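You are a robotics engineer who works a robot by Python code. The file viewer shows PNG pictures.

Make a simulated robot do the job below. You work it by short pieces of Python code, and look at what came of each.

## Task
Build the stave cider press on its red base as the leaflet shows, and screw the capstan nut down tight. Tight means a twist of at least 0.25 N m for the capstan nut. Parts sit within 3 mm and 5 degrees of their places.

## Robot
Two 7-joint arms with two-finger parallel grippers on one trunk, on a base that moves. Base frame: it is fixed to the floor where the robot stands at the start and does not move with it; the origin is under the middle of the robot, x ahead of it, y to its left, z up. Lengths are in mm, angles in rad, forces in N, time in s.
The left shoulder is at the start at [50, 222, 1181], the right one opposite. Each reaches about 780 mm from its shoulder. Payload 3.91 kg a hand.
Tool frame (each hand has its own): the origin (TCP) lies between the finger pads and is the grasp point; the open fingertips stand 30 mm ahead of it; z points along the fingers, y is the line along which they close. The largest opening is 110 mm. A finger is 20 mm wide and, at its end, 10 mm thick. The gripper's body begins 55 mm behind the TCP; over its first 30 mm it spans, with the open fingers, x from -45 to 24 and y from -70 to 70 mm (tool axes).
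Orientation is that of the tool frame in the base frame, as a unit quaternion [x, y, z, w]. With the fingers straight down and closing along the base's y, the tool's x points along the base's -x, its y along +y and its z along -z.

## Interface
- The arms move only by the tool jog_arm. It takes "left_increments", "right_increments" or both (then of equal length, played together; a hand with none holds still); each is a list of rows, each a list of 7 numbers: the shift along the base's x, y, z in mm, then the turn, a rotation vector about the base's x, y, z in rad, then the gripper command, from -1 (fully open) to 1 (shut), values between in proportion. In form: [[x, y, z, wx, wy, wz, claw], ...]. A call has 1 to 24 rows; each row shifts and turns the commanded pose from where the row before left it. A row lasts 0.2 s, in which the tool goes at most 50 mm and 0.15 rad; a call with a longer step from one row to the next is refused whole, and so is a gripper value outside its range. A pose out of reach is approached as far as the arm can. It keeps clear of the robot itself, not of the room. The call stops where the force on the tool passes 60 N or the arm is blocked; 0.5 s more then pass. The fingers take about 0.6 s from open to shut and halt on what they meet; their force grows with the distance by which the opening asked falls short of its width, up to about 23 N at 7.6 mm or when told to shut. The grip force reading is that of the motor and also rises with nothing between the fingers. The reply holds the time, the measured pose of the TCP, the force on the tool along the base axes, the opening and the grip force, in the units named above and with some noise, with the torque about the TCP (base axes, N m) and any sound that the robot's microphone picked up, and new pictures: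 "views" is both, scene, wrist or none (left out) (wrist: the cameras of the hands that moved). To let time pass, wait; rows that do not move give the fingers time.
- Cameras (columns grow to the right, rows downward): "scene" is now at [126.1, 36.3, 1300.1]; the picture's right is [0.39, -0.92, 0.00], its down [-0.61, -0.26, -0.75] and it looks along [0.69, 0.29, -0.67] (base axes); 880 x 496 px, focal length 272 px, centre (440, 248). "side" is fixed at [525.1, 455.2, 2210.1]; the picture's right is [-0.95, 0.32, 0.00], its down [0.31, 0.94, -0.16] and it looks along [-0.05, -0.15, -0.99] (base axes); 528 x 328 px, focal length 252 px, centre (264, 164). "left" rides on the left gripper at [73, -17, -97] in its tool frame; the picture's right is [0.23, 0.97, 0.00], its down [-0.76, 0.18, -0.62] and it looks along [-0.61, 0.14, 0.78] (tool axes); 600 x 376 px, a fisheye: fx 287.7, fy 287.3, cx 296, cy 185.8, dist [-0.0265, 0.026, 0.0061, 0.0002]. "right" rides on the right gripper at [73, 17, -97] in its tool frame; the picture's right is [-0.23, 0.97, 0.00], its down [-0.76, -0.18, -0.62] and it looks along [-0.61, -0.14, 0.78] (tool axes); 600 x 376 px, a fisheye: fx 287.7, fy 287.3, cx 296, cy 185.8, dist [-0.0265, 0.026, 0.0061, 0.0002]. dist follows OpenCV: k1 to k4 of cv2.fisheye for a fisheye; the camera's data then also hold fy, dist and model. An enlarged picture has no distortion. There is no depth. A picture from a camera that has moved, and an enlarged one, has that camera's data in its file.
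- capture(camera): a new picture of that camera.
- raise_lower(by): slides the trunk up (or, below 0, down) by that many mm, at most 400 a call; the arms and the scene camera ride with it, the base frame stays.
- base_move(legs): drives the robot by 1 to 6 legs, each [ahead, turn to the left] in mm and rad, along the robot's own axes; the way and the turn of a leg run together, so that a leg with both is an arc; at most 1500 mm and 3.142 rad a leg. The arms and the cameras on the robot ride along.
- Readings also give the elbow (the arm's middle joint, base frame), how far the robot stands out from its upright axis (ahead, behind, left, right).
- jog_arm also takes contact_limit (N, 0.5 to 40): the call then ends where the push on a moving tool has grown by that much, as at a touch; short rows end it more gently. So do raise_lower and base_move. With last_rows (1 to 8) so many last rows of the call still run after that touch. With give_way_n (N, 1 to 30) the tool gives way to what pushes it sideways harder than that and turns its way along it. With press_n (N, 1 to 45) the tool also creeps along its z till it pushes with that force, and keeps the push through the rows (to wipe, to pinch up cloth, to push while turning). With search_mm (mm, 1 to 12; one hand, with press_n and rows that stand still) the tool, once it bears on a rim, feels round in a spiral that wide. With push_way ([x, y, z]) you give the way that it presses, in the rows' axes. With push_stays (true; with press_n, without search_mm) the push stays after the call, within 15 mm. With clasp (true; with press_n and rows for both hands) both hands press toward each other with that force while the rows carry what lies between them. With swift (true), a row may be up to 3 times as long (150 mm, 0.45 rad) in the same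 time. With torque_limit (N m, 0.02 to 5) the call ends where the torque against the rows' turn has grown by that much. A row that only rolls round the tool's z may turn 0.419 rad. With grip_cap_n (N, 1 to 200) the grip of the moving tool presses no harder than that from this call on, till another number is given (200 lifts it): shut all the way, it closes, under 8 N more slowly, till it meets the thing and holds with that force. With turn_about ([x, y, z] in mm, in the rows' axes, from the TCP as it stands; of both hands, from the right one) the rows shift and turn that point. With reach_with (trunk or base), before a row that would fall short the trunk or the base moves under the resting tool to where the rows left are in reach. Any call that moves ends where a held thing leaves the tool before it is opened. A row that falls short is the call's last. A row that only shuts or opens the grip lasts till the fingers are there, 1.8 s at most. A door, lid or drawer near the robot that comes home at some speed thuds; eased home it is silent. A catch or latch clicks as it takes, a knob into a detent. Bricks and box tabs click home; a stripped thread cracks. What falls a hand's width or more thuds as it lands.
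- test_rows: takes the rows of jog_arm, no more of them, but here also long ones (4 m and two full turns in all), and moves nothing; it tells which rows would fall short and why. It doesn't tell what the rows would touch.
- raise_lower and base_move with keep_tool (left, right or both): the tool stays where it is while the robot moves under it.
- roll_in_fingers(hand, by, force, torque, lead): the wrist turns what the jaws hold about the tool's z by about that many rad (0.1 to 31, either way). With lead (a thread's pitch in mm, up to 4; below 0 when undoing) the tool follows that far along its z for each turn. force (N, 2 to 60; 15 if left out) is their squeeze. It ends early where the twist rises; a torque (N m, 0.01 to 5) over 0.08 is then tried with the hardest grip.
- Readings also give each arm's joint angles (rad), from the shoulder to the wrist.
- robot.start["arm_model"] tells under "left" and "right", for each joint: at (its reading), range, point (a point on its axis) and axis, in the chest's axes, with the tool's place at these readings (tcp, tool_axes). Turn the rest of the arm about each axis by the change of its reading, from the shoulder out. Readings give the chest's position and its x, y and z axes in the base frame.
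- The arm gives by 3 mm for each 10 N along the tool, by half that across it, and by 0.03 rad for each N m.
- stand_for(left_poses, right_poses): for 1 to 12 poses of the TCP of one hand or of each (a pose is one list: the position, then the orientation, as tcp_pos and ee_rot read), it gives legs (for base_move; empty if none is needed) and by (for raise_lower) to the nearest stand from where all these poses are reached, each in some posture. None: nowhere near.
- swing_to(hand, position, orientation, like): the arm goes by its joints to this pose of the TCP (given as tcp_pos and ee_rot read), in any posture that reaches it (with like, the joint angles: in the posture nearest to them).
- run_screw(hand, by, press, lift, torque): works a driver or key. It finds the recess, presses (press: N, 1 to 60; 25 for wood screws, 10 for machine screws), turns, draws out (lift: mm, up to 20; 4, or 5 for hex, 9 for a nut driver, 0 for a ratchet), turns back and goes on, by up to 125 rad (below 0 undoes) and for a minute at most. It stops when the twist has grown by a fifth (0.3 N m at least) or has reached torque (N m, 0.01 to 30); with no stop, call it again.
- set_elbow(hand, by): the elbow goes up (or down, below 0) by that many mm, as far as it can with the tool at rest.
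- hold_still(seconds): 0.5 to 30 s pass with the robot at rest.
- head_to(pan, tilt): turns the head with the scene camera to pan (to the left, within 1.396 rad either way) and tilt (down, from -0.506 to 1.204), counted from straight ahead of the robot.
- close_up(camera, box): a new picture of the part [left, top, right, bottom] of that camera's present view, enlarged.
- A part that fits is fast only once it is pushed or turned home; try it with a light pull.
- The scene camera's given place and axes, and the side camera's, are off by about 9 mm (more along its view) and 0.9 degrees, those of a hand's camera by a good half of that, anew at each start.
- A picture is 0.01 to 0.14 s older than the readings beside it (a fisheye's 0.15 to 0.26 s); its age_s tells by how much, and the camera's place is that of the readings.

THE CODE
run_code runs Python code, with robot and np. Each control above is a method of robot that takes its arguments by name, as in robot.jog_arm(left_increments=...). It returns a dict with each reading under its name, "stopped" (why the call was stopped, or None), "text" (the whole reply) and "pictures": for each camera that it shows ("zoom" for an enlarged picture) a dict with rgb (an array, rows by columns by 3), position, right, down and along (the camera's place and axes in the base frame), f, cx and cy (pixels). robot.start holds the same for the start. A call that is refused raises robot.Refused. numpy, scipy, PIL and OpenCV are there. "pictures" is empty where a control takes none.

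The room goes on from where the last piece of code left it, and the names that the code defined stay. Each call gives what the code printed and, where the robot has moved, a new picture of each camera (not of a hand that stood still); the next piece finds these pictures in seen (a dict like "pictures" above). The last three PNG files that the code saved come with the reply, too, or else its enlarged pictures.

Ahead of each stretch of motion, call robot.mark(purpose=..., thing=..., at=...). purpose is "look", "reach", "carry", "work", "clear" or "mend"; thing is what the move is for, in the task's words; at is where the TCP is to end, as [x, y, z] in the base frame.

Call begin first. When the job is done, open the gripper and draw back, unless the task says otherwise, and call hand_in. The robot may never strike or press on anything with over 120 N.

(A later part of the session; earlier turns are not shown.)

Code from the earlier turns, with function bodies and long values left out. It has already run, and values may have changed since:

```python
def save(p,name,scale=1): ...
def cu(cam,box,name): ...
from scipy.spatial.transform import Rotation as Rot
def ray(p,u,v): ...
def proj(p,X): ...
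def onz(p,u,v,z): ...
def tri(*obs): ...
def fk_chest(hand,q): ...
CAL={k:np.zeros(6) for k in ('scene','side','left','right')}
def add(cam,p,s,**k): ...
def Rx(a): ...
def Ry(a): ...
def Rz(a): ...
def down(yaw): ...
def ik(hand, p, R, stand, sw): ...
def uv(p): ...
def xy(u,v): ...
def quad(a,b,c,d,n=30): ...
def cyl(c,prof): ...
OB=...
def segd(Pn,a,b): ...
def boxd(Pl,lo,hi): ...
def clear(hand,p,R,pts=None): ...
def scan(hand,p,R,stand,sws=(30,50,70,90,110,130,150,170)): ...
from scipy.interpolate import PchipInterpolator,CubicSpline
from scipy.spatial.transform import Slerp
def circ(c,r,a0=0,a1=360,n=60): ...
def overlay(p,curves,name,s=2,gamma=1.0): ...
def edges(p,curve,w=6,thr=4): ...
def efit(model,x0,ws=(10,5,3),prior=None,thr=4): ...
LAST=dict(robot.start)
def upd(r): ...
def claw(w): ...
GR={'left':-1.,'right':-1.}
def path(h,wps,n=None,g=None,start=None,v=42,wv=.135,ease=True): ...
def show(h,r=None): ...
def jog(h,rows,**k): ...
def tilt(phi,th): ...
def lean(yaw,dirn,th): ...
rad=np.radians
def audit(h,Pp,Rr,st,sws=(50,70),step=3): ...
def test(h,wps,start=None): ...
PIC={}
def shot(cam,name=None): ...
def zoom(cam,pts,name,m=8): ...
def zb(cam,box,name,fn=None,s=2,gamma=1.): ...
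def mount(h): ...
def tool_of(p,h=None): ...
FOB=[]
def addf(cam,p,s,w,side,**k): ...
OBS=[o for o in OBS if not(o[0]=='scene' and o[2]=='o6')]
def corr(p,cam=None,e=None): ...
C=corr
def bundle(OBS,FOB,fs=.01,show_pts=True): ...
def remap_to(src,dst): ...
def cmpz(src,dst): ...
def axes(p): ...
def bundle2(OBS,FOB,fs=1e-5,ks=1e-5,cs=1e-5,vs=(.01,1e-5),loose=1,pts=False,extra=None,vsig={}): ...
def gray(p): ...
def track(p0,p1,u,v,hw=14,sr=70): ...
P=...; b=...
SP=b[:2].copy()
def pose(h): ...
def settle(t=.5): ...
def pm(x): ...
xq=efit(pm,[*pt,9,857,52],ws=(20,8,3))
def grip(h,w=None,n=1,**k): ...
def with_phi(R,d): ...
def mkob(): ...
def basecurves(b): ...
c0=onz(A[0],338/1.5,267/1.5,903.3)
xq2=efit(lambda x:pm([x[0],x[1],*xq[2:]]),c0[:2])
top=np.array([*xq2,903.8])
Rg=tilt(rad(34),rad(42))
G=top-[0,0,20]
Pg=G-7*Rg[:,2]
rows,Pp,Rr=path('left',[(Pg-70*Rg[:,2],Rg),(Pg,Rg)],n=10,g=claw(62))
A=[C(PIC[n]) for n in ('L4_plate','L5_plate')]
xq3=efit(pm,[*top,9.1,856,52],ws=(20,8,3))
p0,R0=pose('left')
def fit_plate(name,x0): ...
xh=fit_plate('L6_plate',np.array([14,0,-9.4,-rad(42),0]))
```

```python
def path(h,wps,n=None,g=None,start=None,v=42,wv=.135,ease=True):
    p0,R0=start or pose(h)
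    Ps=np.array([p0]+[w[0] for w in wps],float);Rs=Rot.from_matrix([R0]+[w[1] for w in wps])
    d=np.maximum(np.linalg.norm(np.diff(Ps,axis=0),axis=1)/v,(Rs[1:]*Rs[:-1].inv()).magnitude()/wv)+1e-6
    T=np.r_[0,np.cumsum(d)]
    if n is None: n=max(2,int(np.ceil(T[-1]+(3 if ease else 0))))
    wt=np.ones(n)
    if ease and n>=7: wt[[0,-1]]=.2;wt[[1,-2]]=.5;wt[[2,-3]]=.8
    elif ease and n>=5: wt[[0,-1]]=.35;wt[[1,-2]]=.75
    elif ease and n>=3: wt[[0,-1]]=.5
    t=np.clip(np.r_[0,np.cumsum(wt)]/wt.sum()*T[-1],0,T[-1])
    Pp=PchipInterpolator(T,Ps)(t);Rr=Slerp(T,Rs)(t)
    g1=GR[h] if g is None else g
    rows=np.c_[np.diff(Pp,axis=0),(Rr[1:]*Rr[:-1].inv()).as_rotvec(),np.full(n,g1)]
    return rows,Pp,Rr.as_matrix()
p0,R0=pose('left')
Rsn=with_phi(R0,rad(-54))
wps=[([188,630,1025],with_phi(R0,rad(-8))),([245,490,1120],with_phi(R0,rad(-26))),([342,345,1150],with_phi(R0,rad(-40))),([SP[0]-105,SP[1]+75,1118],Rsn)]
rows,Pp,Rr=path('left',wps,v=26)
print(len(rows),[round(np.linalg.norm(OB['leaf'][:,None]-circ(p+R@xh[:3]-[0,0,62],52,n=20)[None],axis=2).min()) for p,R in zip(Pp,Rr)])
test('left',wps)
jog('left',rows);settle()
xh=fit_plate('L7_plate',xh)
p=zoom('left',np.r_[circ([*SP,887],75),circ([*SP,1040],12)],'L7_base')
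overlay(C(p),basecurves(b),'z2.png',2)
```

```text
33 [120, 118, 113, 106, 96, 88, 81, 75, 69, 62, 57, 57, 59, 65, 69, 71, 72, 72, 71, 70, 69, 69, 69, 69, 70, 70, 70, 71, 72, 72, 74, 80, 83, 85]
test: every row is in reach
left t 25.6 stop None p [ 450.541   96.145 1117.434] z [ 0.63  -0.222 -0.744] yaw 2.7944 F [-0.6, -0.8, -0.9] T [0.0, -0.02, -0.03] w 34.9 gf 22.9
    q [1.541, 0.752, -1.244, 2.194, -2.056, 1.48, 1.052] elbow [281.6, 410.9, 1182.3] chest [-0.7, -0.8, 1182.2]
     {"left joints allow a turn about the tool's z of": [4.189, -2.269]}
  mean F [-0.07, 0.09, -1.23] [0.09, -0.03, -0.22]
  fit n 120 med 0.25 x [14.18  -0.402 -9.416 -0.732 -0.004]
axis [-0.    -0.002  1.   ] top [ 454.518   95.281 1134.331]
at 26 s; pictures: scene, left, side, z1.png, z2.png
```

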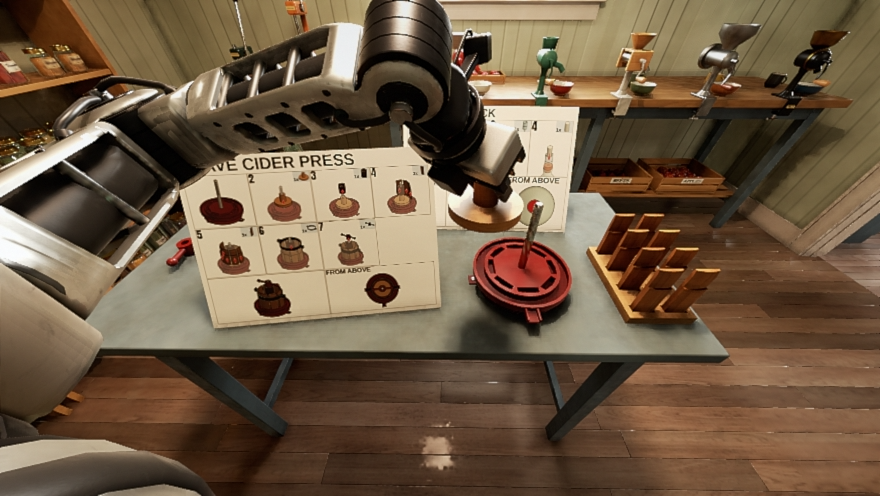

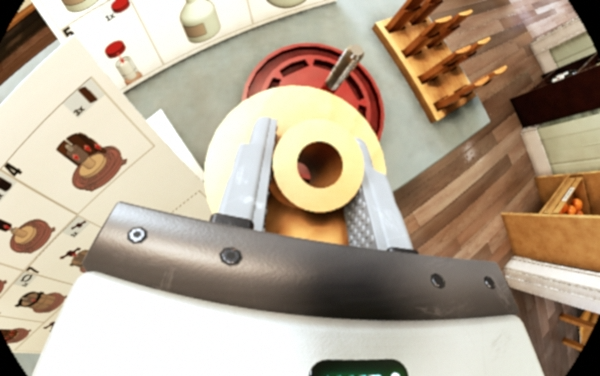

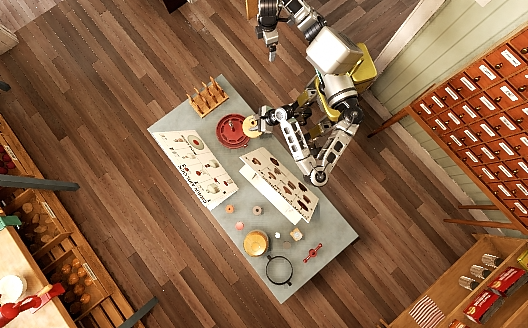

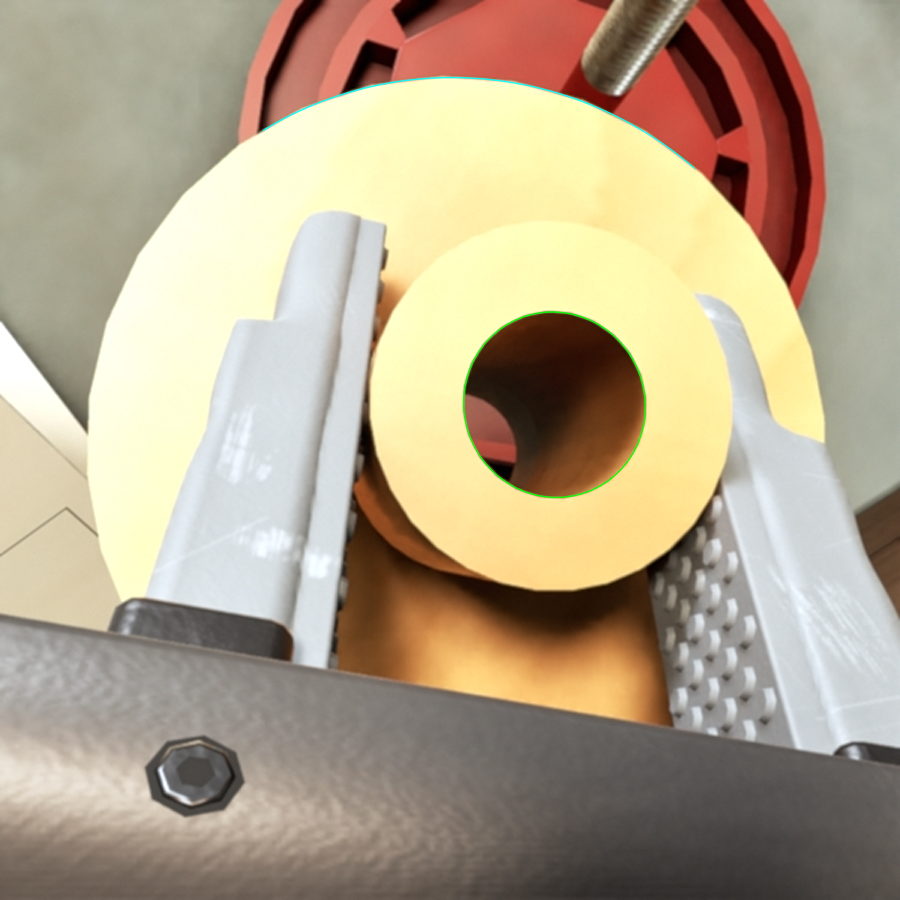

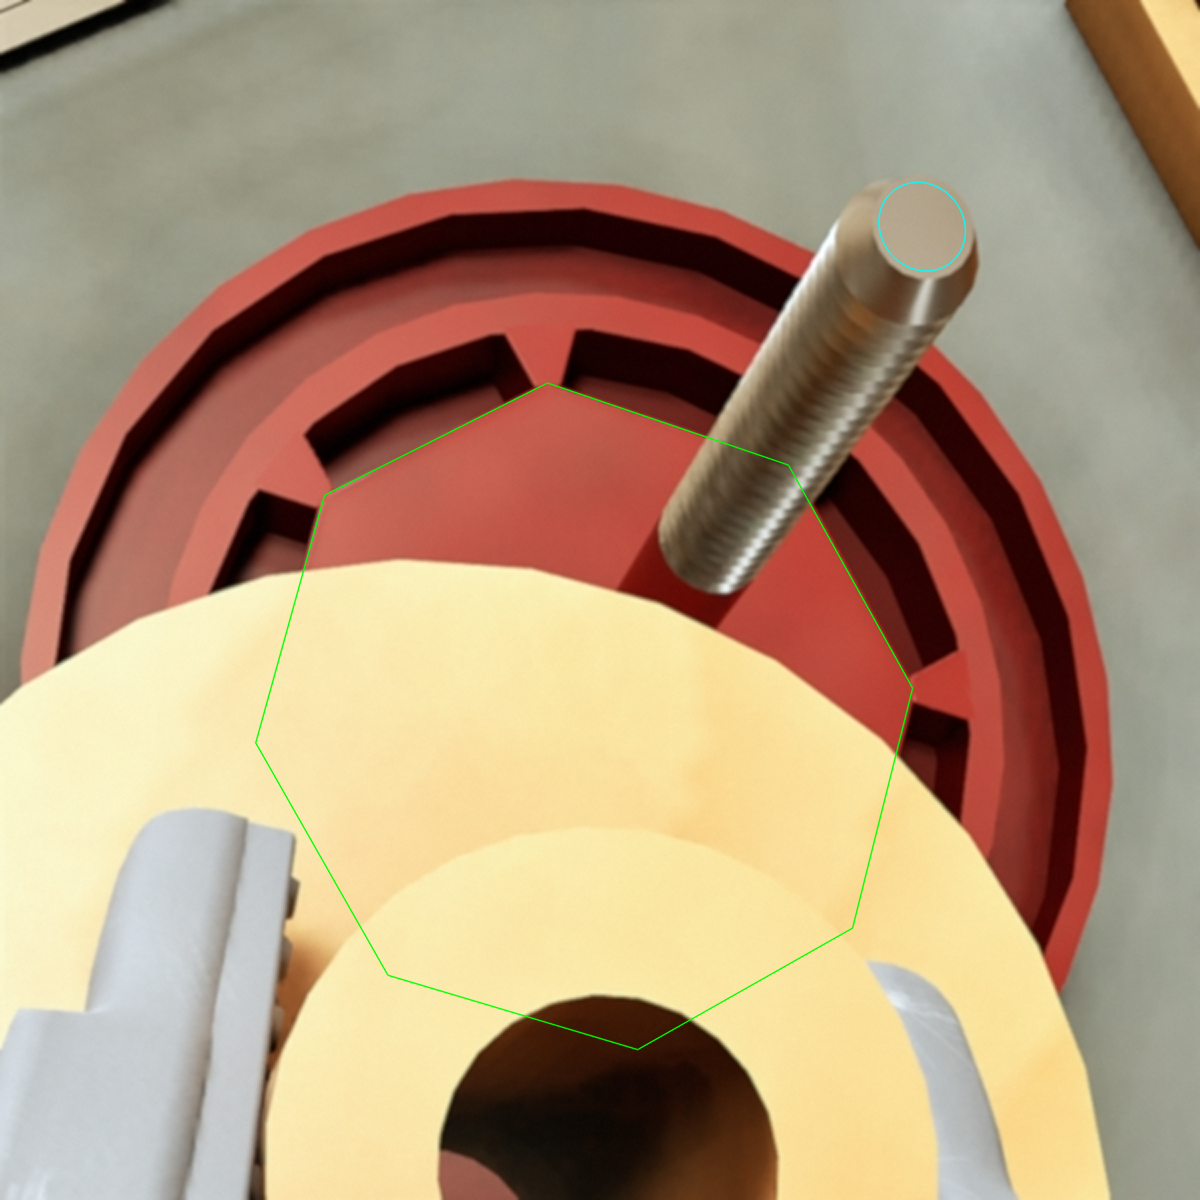

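```python
add('left',PIC['L7_base'],2,top=(920,227),o2=(327,496),o3=(549,385),o5=(910,687))
stv=np.array([P[n] for n in P if n[0]=='s' and len(n)==4]+[P['rkNLb'],P['rkFLb']])
p=zoom('left',stv,'L7_rack');overlay(C(p),[np.array([P['s%d%dL'%(i,j)],P['s%d%dR'%(i,j)]]) for i in range(4) for j in range(2)],'z3.png',2)
E,b,P=bundle2(OBS,FOB,vs=(.5,.002));CAL.update(E);SP=b[:2].copy()
def plate_tcp(zb_): return np.array([*SP,zb_+62])-Rsn@xh[:3]
tg=plate_tcp(b[5]+7)
rows,_,_=path('left',[(tg+[-12,8,12],Rsn),(tg,Rsn)],v=24)
jog('left',rows);settle()
p1,R1=pose('left');print(tg,p1-tg)
hp=p1+R1@xh[:3];ax=R1@Ry(xh[3])@Rx(xh[4])@[0,0,-1];print('bottom',hp-62*ax,ax,SP)
p=zoom('left',circ(hp,14),'L8_hole');overlay(C(p),[circ(hp,9),circ(hp-62*ax,9),circ([*SP,b[5]],5.3),circ([*SP,b[5]-5],7.5)],'z1.png',1.5,.6)
p=zoom('scene',np.r_[circ(hp-[0,0,55],60),circ([*SP,980],20),circ(hp,20)],'S8');overlay(C(p),[circ(hp-62*ax,51.5),circ([*SP,b[5]],5.3)],'z2.png',1.3)
```

```text
cost 862.1 table z 835.7 ptop [219.8 700.1 902.1]
   scene [ 5.   6.3 12.2] [-6.1 12.8 13.8 -0.  -0.  -0.  -0. ] +- [1.5 1.6 1.7]
   side [  3.4  -0.8 -12.7] [-2.9 -3.  -5.5 -0.  -0.  -0.  -0. ] +- [3.4 3.1 2.1]
   left [-5.   0.4 -1. ] [ -3.2  -6.6 -17.6   0.   -0.    0.   -0. ] +- [0.6 0.7 1.5]
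   right [-4.3  2.9 17.7] [ 3.9 -7.4 -2.8  0.   0.   0.   0. ] +- [2.1 1.9 2.4]
  V {0: ([0.4, -0.3, 0.3], [2.3, -0.8, 1.1]), 1: ([-0.3, -0.0, -0.3], [1.6, 0.0, 0.8]), 2: ([0.8, -0.1, 0.4], [0.1, 7.6, 1.1]), 3: ([1.0, 0.3, -0.3], [-18.1, 0.7, -134.2]), 4: ([-0.1, 0.1, 0.1], [0.6, -1.0, -0.4]), 5: ([0.1, 0.1, 0.0], [-0.3, 0.5, 0.5]), 6: ([0.0, -0.0, -0.0], [-0.1, -0.2, -0.3])}
   base [ 558.74    22.62   882.8      3.499   59.891 1032.915] +- [1.423 0.938 2.04 ] finger [ 9.643  0.532 30.389  3.967  0.375]
   worst [('left', 'o5', 120.2), ('left', 'o2', 77.5), ('left', 'o3', 58.2), ('left', 'top', 52.9), ('left', 'top', 2.9), ('left', 'o1', 2.5)]
left t 28.1 stop None p [ 552.88    23.255 1086.069] z [ 0.629 -0.229 -0.743] yaw 2.7932 F [-1.6, 0.4, 0.1] T [0.01, 0.07, -0.01] w 34.9 gf 23.3
    q [1.496, 0.431, -1.33, 1.702, -2.187, 1.326, 0.918] elbow [330.7, 329.8, 1163.8] chest [-1.0, -0.8, 1182.2]
     {"left joints allow a turn about the tool's z of": [4.189, -2.618]}
  mean F [-0.99, -0.47, -0.21] [0.38, -0.4, -0.01]
[ 554.602   23.757 1085.439] [-1.758 -0.454  0.638]
bottom [ 556.909   21.95  1040.563] [0.001 0.005 1.   ] [558.74  22.62]
at 29 s; pictures: scene, left, side, z3.png, z1.png, z2.png
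```

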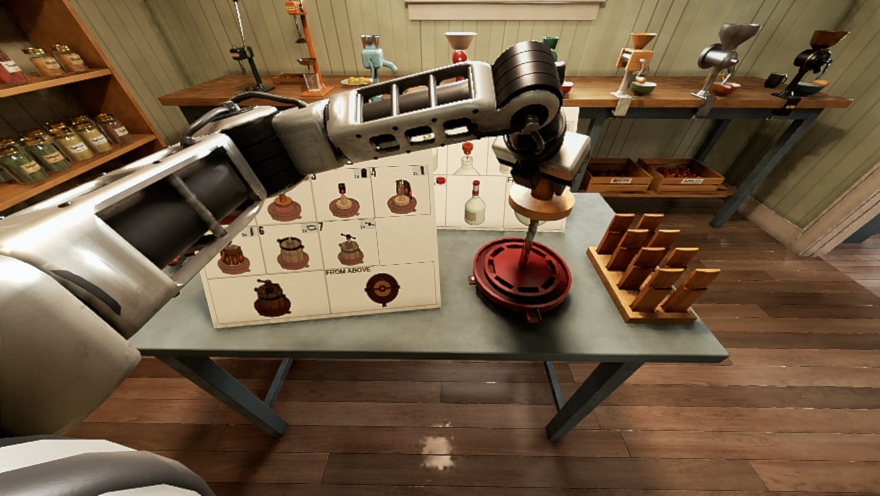

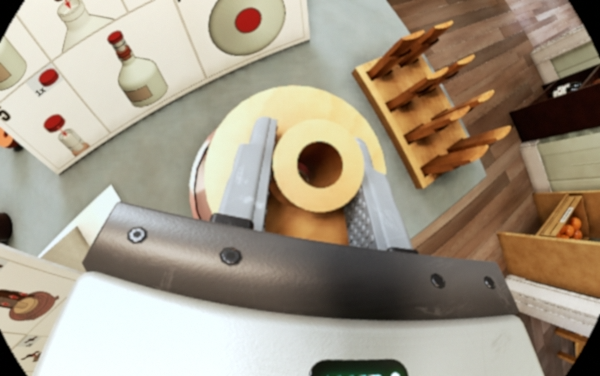

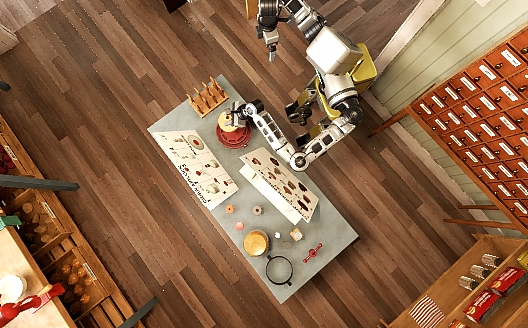

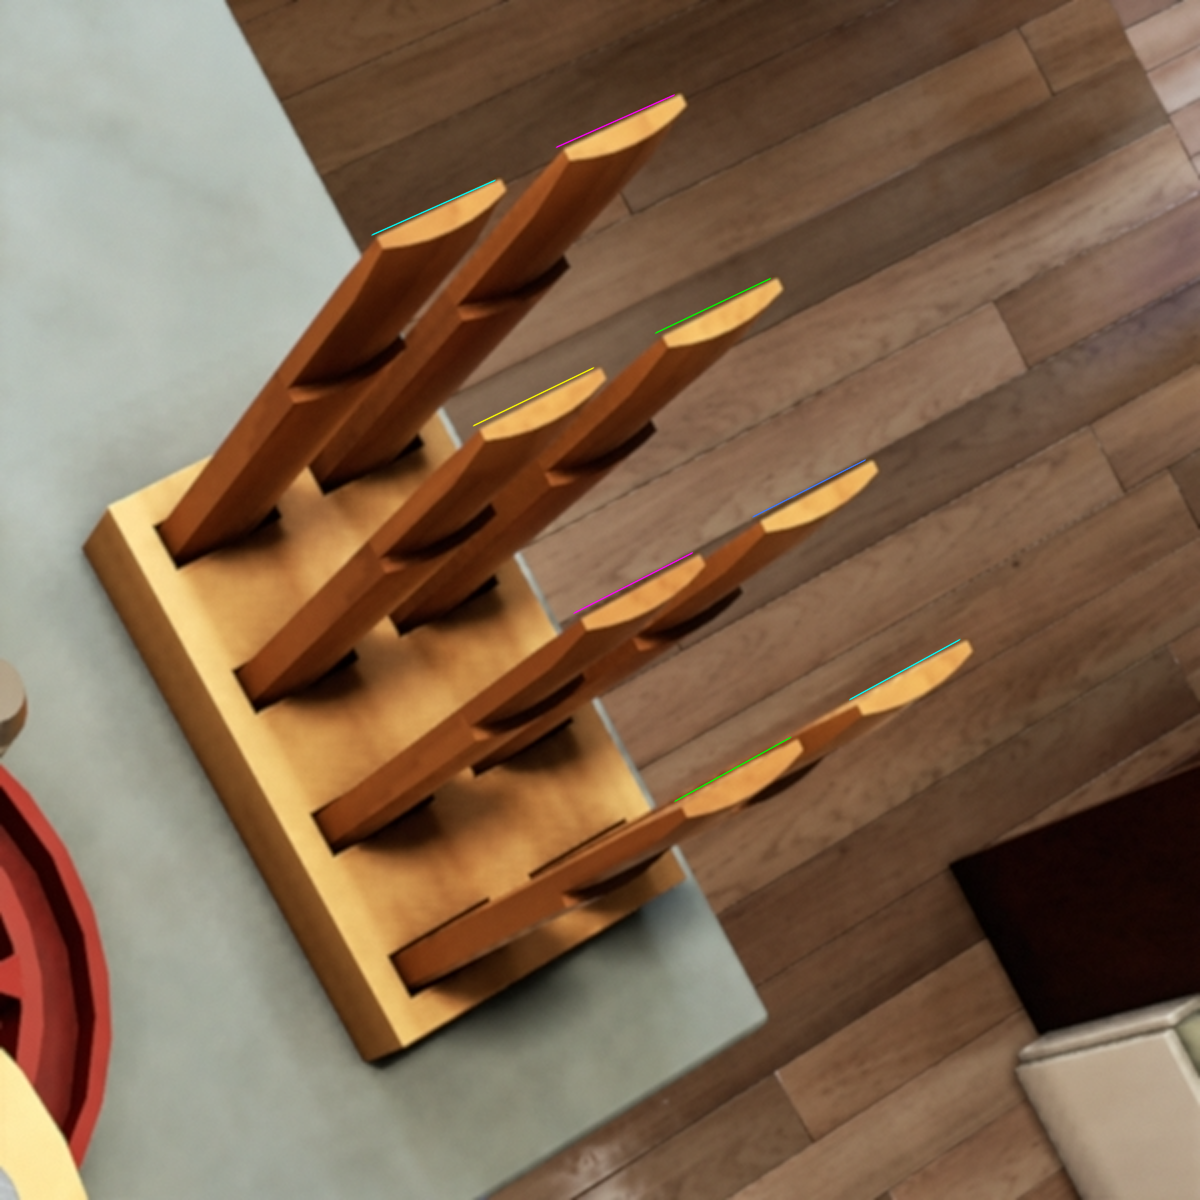

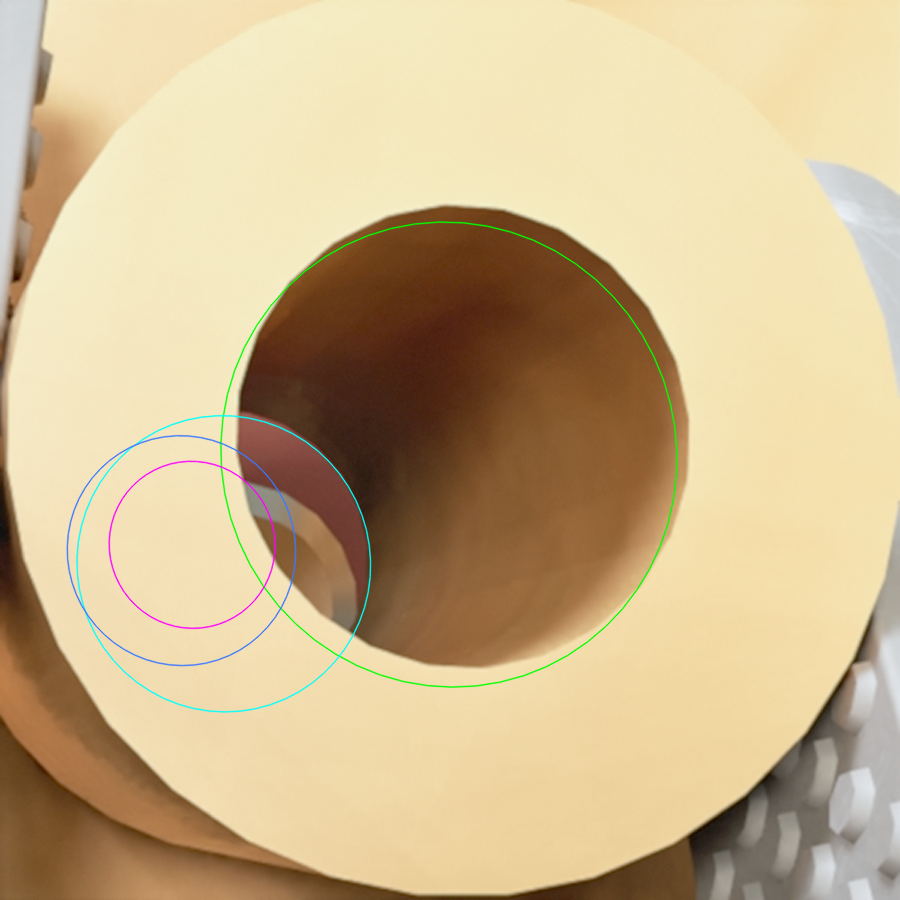

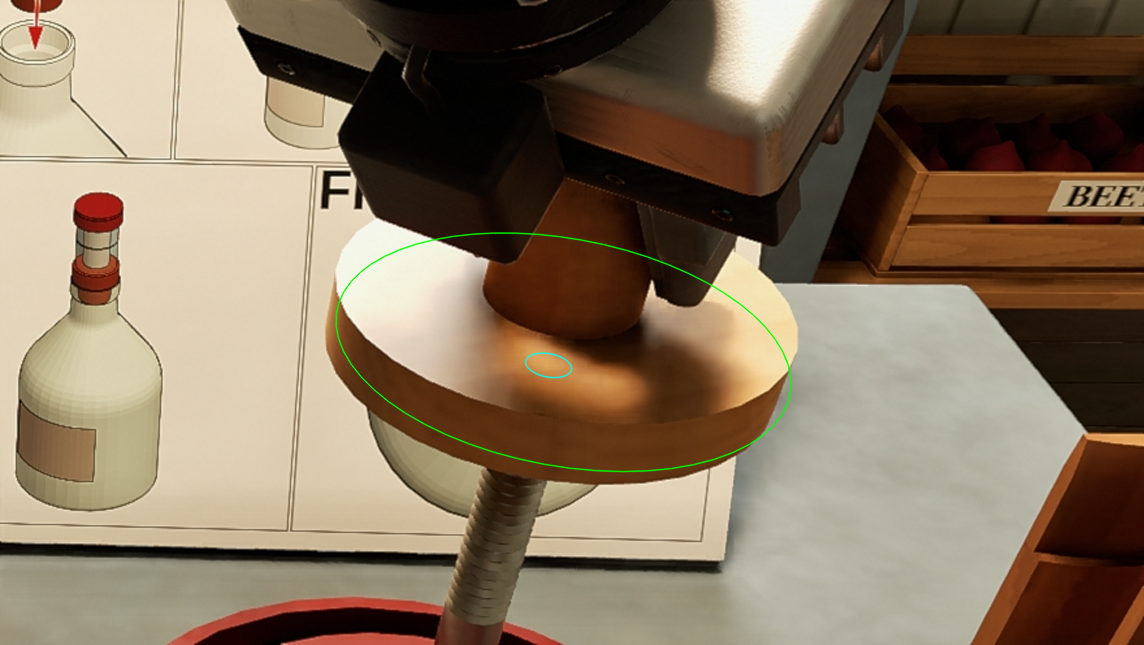

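```python
OBS=[o for o in OBS if o[1] is not PIC['L7_base']]
add('left',PIC['L7_base'],2,top=(920,227),o3=(327,496),o4=(549,385),o6=(910,687))
add('left',PIC['L7_rack'],2,s30L=(378,237),s30R=(501,179),s31L=(563,151),s31R=(682,93),s20L=(480,430),s20R=(600,367),s21L=(663,338),s21R=(778,277),s10L=(581,620),s10R=(699,555),s11L=(760,523),s11R=(873,459),s00L=(681,807),s00R=(797,740),s01L=(856,706),s01R=(967,640),rkFL=(109,507),rkFLb=(82,549),rkNL=(405,1047),rkNLb=(367,1063),tNR=(768,1020))
for k in (dict(vs=(2,.006)),dict(),dict(vs=(.5,.002),fs=.01),dict(vs=(.5,.002),pts=True)):
    E,b,P=bundle2(OBS,FOB,**k)
CAL.update(E);SP=b[:2].copy()
xh=fit_plate('L8_plate',xh)
p1,R1=pose('left')
hp=p1+R1@xh[:3];ax=R1@Ry(xh[3])@Rx(xh[4])@[0,0,-1];print('bottom',hp-62*ax,ax,SP)
p=PIC['L8_hole'];overlay(C(p),[circ(hp,9),circ(hp-62*ax,9),circ([*SP,b[5]],5.3),circ([*SP,b[5]-5],7.5)],'z1.png',1.5,.6)
```

```text
cost 76.5 table z 841.1 ptop [218.1 699.5 906.4]
   scene [1.9 4.  8. ] [-5.8 10.8 11.1  0.  -0.   0.  -0. ] +- [2.3 2.4 2.6]
   side [  3.1  -2.5 -11.2] [-2.2 -0.3 -1.6 -0.  -0.  -0.  -0. ] +- [3.5 3.3 3.8]
   left [-5.9  1.7 -2.4] [  1.1  -1.9 -13.8   0.   -0.    0.   -0. ] +- [0.5 0.8 1.5]
   right [-1.8  0.7 11. ] [ 1.9 -4.1 -1.3  0.   0.   0.   0. ] +- [2.2 2.  3.1]
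  V {0: ([0.4, -0.3, -0.6], [-0.1, -3.4, 1.9]), 1: ([0.1, 0.5, -1.4], [0.6, -2.2, 1.9]), 2: ([1.5, -0.3, 0.4], [1.4, 4.6, 0.4]), 3: ([-0.8, 0.5, 0.2], [-0.1, 1.7, -2.1]), 4: ([-1.2, 0.5, 1.9], [2.8, -6.3, -1.8]), 5: ([0.4, 0.7, 0.6], [-2.5, 4.4, 4.5]), 6: ([0.6, -0.5, -0.7], [-1.0, -0.1, -0.7])}
   base [ 553.459   23.386  887.327    3.505   59.204 1038.99 ] +- [1.741 1.545 2.308] finger [ 9.715  0.94  29.965  4.416  0.112]
   worst [('side', 's00L', 2.5), ('left', 'o6', 2.0), ('scene', 'rkNL', 2.0), ('side', 's10L', 2.0), ('scene', 'o5', 1.9), ('left', 'l5b', 1.8)]
cost 93.5 table z 838.6 ptop [219.7 700.1 902.8]
   scene [3.2 6.  9. ] [-7.9 17.8 16.3  0.  -0.   0.  -0. ] +- [0.8 1.2 1. ]
   side [  3.5  -4.  -14.2] [-3.7 -1.8  0.4 -0.  -0.  -0.   0. ] +- [3.  2.8 1. ]
   left [-6.4  0.6 -0.9] [  1.    1.4 -11.9   0.   -0.   -0.   -0. ] +- [0.2 0.5 1.1]
   right [-4.4  0.5 13.3] [  3.3 -12.9  -1.3   0.    0.    0.    0. ] +- [1.9 1.4 1.5]
   base [ 555.181   21.063  884.927    3.503   59.423 1036.884] +- [0.562 0.275 1.372] finger [ 9.672  0.64  30.83   4.098  0.536]
   worst [('side', 's00L', 2.6), ('scene', 'lbm', 2.5), ('scene', 'o5', 2.1), ('side', 's10L', 2.1), ('left', 'l5b', 2.1), ('left', 'o6', 2.0)]
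cost 80.1 table z 839.9 ptop [218.7 699.6 904.8]
   scene [3.3 5.3 8.4] [-7.5 15.2 14.8  0.3 -0.  -0.  -0. ] +- [1.  1.4 2.3]
   side [ 3.3 -3.9 -4.2] [-3.5 -1.  -1.7 -6.9  0.  -0.  -0. ] +- [3.2 3.1 6.4]
   left [-6.3  1.7 -2.5] [  2.3   0.8 -13.2   1.8  -0.    0.   -0. ] +- [0.3 0.7 1.5]
   right [-4.1  0.8  4.2] [ 2.6 -9.2 -2.4 14.9 -0.   0.   0. ] +- [2.1 1.6 4.1]
  V {0: ([0.1, -0.2, 0.1], [-0.1, -1.6, 1.3]), 1: ([0.0, 0.2, -0.2], [0.4, 0.2, 1.0]), 2: ([0.2, 0.0, -0.1], [0.2, 2.7, -0.2]), 3: ([-0.0, -0.0, 0.1], [0.0, -0.0, -1.9]), 4: ([-0.1, 0.0, 0.1], [0.4, -1.2, -0.4]), 5: ([0.0, 0.1, 0.0], [-0.3, 0.6, 0.6]), 6: ([0.0, -0.0, -0.0], [-0.2, -0.0, -0.1])}
   base [ 554.588   22.138  886.373    3.505   59.316 1038.213] +- [0.889 0.646 1.729] finger [ 9.705  0.924 30.179  4.406  0.193]
   worst [('side', 's00L', 2.6), ('side', 's10L', 2.0), ('scene', 'o5', 2.0), ('scene', 'rkNL', 2.0), ('left', 'o6', 1.9), ('side', 's11L', 1.8)]
cost 83.6 table z 840.3 ptop [218.7 699.7 904.9]
   scene [3.2 5.3 8.2] [-7.2 15.6 14.7  0.  -0.   0.  -0. ] +- [1.  1.4 1.4]
   side [  3.7  -3.1 -14. ] [-2.8 -1.2 -1.6 -0.   0.  -0.  -0. ] +- [3.2 3.  1.8]
   left [-6.2  1.5 -2. ] [  1.8   0.1 -13.    0.    0.   -0.   -0. ] +- [0.3 0.6 1.4]
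   right [-4.   1.  12.7] [  2.7 -10.1  -2.3   0.    0.    0.    0. ] +- [1.9 1.6 1.9]
  V {0: ([0.0, -0.3, 0.1], [-0.2, -1.6, 1.4]), 1: ([-0.0, 0.3, -0.3], [0.5, 0.2, 1.0]), 2: ([0.3, -0.0, 0.1], [0.0, 2.5, -0.1]), 3: ([0.1, -0.0, 0.0], [0.1, 0.5, -1.7]), 4: ([-0.1, 0.0, 0.1], [0.4, -1.2, -0.4]), 5: ([0.0, 0.1, 0.0], [-0.3, 0.6, 0.6]), 6: ([0.0, -0.0, -0.1], [-0.1, -0.1, -0.1])}
   base [ 554.567   21.923  886.567    3.505   59.341 1038.351] +- [0.886 0.604 1.727] finger [ 9.7    0.863 30.252  4.338  0.251]
   worst [('side', 's00L', 2.6), ('side', 's10L', 2.1), ('scene', 'o5', 2.0), ('left', 'o6', 2.0), ('scene', 'rkNL', 1.9), ('left', 'l5b', 1.9)]
{'top': [554.6, 21.9, 1038.4], 'ball2': [410.9, 794.6, 861.6], 'blk': [566.2, 472.8, 897.5], 'bung': [702.4, 419.9, 871.3], 'cap': [680.9, 521.4, 853.2], 'foot': [400.1, 610.9, 842.9], 'l15': [314.4, 554.7, 1003.7], 'l56': [322.4, 446.1, 928.5], 'l5b': [275.8, 534.1, 927.8], 'lbl': [237.4, 516.3, 850.8], 'lbm': [331.9, 336.6, 853.4], 'lug1a': [592.5, 716.3, 861.7], 'lug1b': [578.8, 711.7, 862.5], 'lug2a': [526.6, 886.5, 861.9], 'nut': [359.8, 771.3, 870.4], 'ptop': [218.7, 699.7, 904.9], 'rkFL': [705.4, -115.7, 860.9], 'rkFLb': [706.1, -116.3, 840.6], 'rkNL': [523.3, -185.1, 860.6], 'rkNLb': [523.5, -186.2, 841.0], 'rkNR': [569.1, -301.6, 857.6], 's00L': [552.9, -188.4, 962.6], 's31R': [733.7, -225.4, 962.9], 'tFL': [595.8, 960.6, 840.3], 'tNL': [95.5, 769.6, 839.5], 'tNR': [521.0, -346.3, 840.0], 'wht': [504.8, 627.6, 886.6]}
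  fit n 120 med 0.24 x [14.23  -0.21  -9.08  -0.735 -0.001]
axis [0.002 0.001 1.   ] top [ 557.147   21.974 1102.346]
bottom [ 557.009   21.918 1040.347] [0.002 0.001 1.   ] [554.567  21.923]
at 29 s; pictures: z1.png
```

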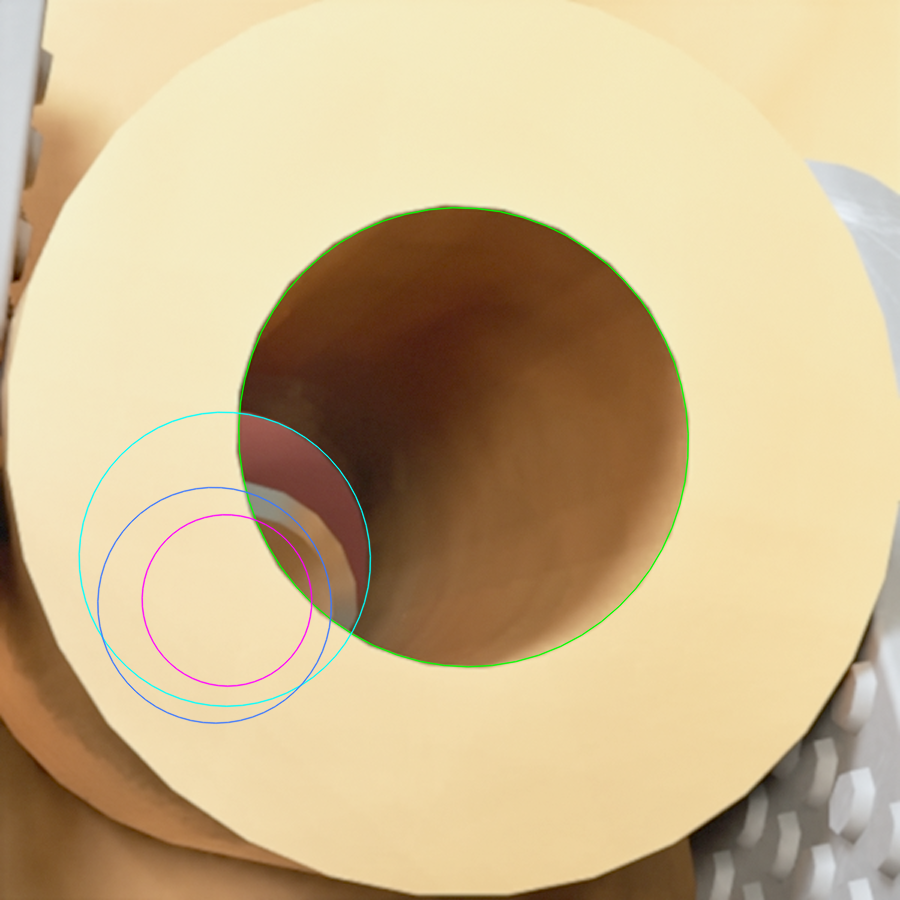

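```python
rows=[[-2.6,-.8,-.5,0,0,0,1]]+[[0,0,-d,0,0,0,1] for d in (3,5,10,15,15,15,10)]
jog('left',rows,contact_limit=6);settle()
p1,R1=pose('left');hp=p1+R1@xh[:3];print(hp)
p=zoom('left',circ(hp,20),'L9_hole');overlay(C(p),[circ(hp,9),circ([*SP,b[5]],5.3),circ([*SP,b[5]-5],8)],'z1.png',1.5,.8)
```

```text
left t 32.2 stop None p [ 551.84    22.196 1012.184] z [ 0.63  -0.228 -0.742] yaw 2.7943 F [-1.0, -0.2, -1.2] T [0.01, 0.01, 0.01] w 34.9 gf 23.0
    q [1.361, 0.44, -1.403, 1.714, -2.34, 1.225, 0.977] elbow [322.3, 331.6, 1127.7] chest [-0.8, -0.7, 1182.2]
     {"left joints allow a turn about the tool's z of": [4.712, -2.618]}
  mean F [-0.28, -0.23, -1.01] [0.39, 0.06, 0.16]
[ 556.18   20.91 1028.65]
at 33 s; pictures: scene, left, side, z1.png
```

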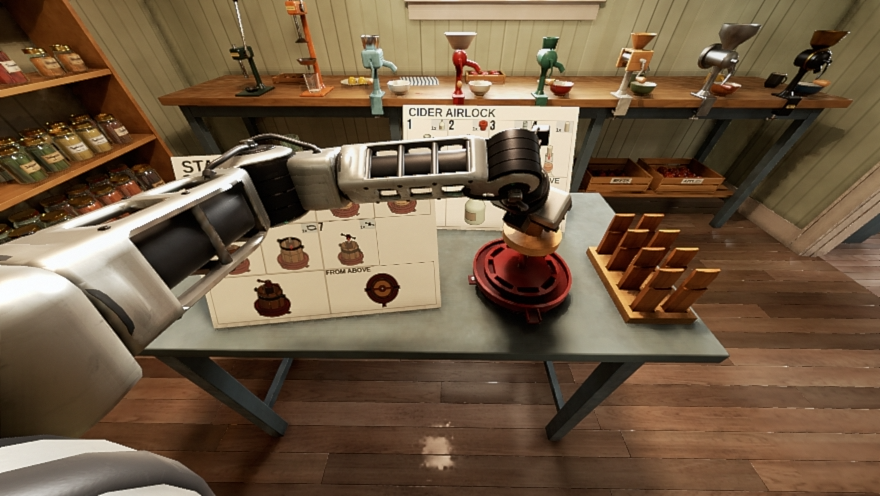

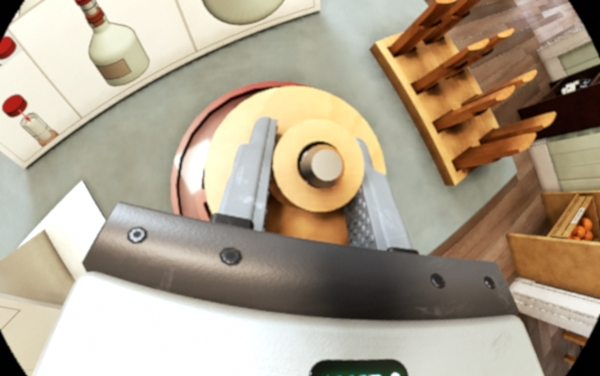

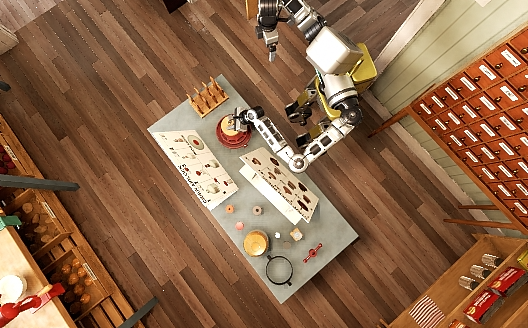

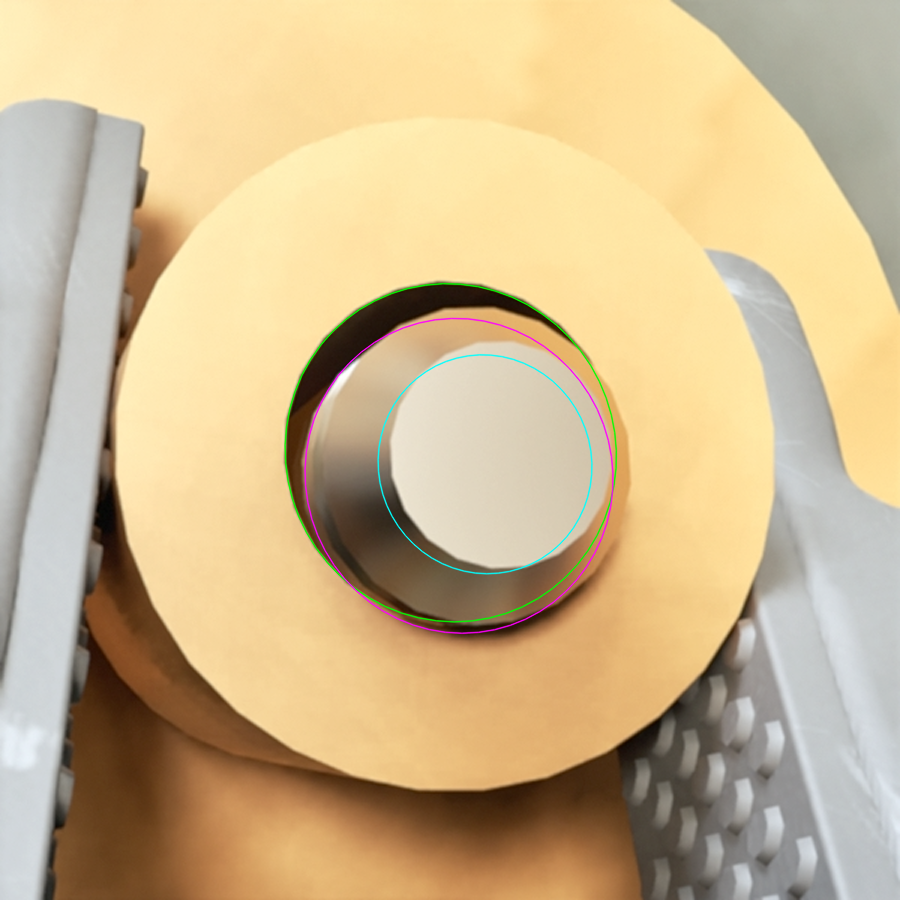

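```python
add('left',PIC['L9_hole'],1.5,top=(501,455))
zoom('left',stv,'L9_rack')
rows=[[-.8,0,-5,0,0,0,1]]+[[0,0,-d,0,0,0,1] for d in (15,15,15,10,4,4,3,2,2,2,1.5,1.5,1.5,1.5,1)]
jog('left',rows,contact_limit=3.5);settle()
p1,R1=pose('left');hp=p1+R1@xh[:3];print(hp,shot('left')['position'])
p=zoom('scene',np.r_[circ([*SP,870],95),circ([*SP,1060],40)],'S10');overlay(C(p),[],'z2.png',1.3)
p=zoom('right',np.r_[circ([*SP,870],75),circ([*SP,1060],40)],'R10');overlay(C(p),[],'z1.png',1.5)
```

```text
left t 37.5 stop stopped in row 14 (left hand): the force on the tool changed by as much as was asked; the commanded pose now lies on the row's line, as far along as the tool got p [550.96   23.614 933.793] z [ 0.632 -0.228 -0.741] yaw 2.7951 F [0.0, 0.6, 0.0] T [-0.03, -0.03, 0.0] w 34.9 gf 23.3
    q [1.227, 0.433, -1.478, 1.658, -2.499, 1.1, 1.026] elbow [313.8, 327.0, 1089.6] chest [-0.8, -0.7, 1182.1]
     {"left joints allow a turn about the tool's z of": [4.887, -2.443], 'stopped in row 14 (left hand)': "the force on the tool changed by as much as was asked; the commanded pose now lies on the row's line, as far along as the tool got"}
  mean F [0.11, 0.01, 0.11] [0.28, -0.03, 0.18]
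[555.21   22.287 949.982] [ 546.5   43.2 1054.3]
at 38 s; pictures: scene, left, side, z2.png, z1.png
```

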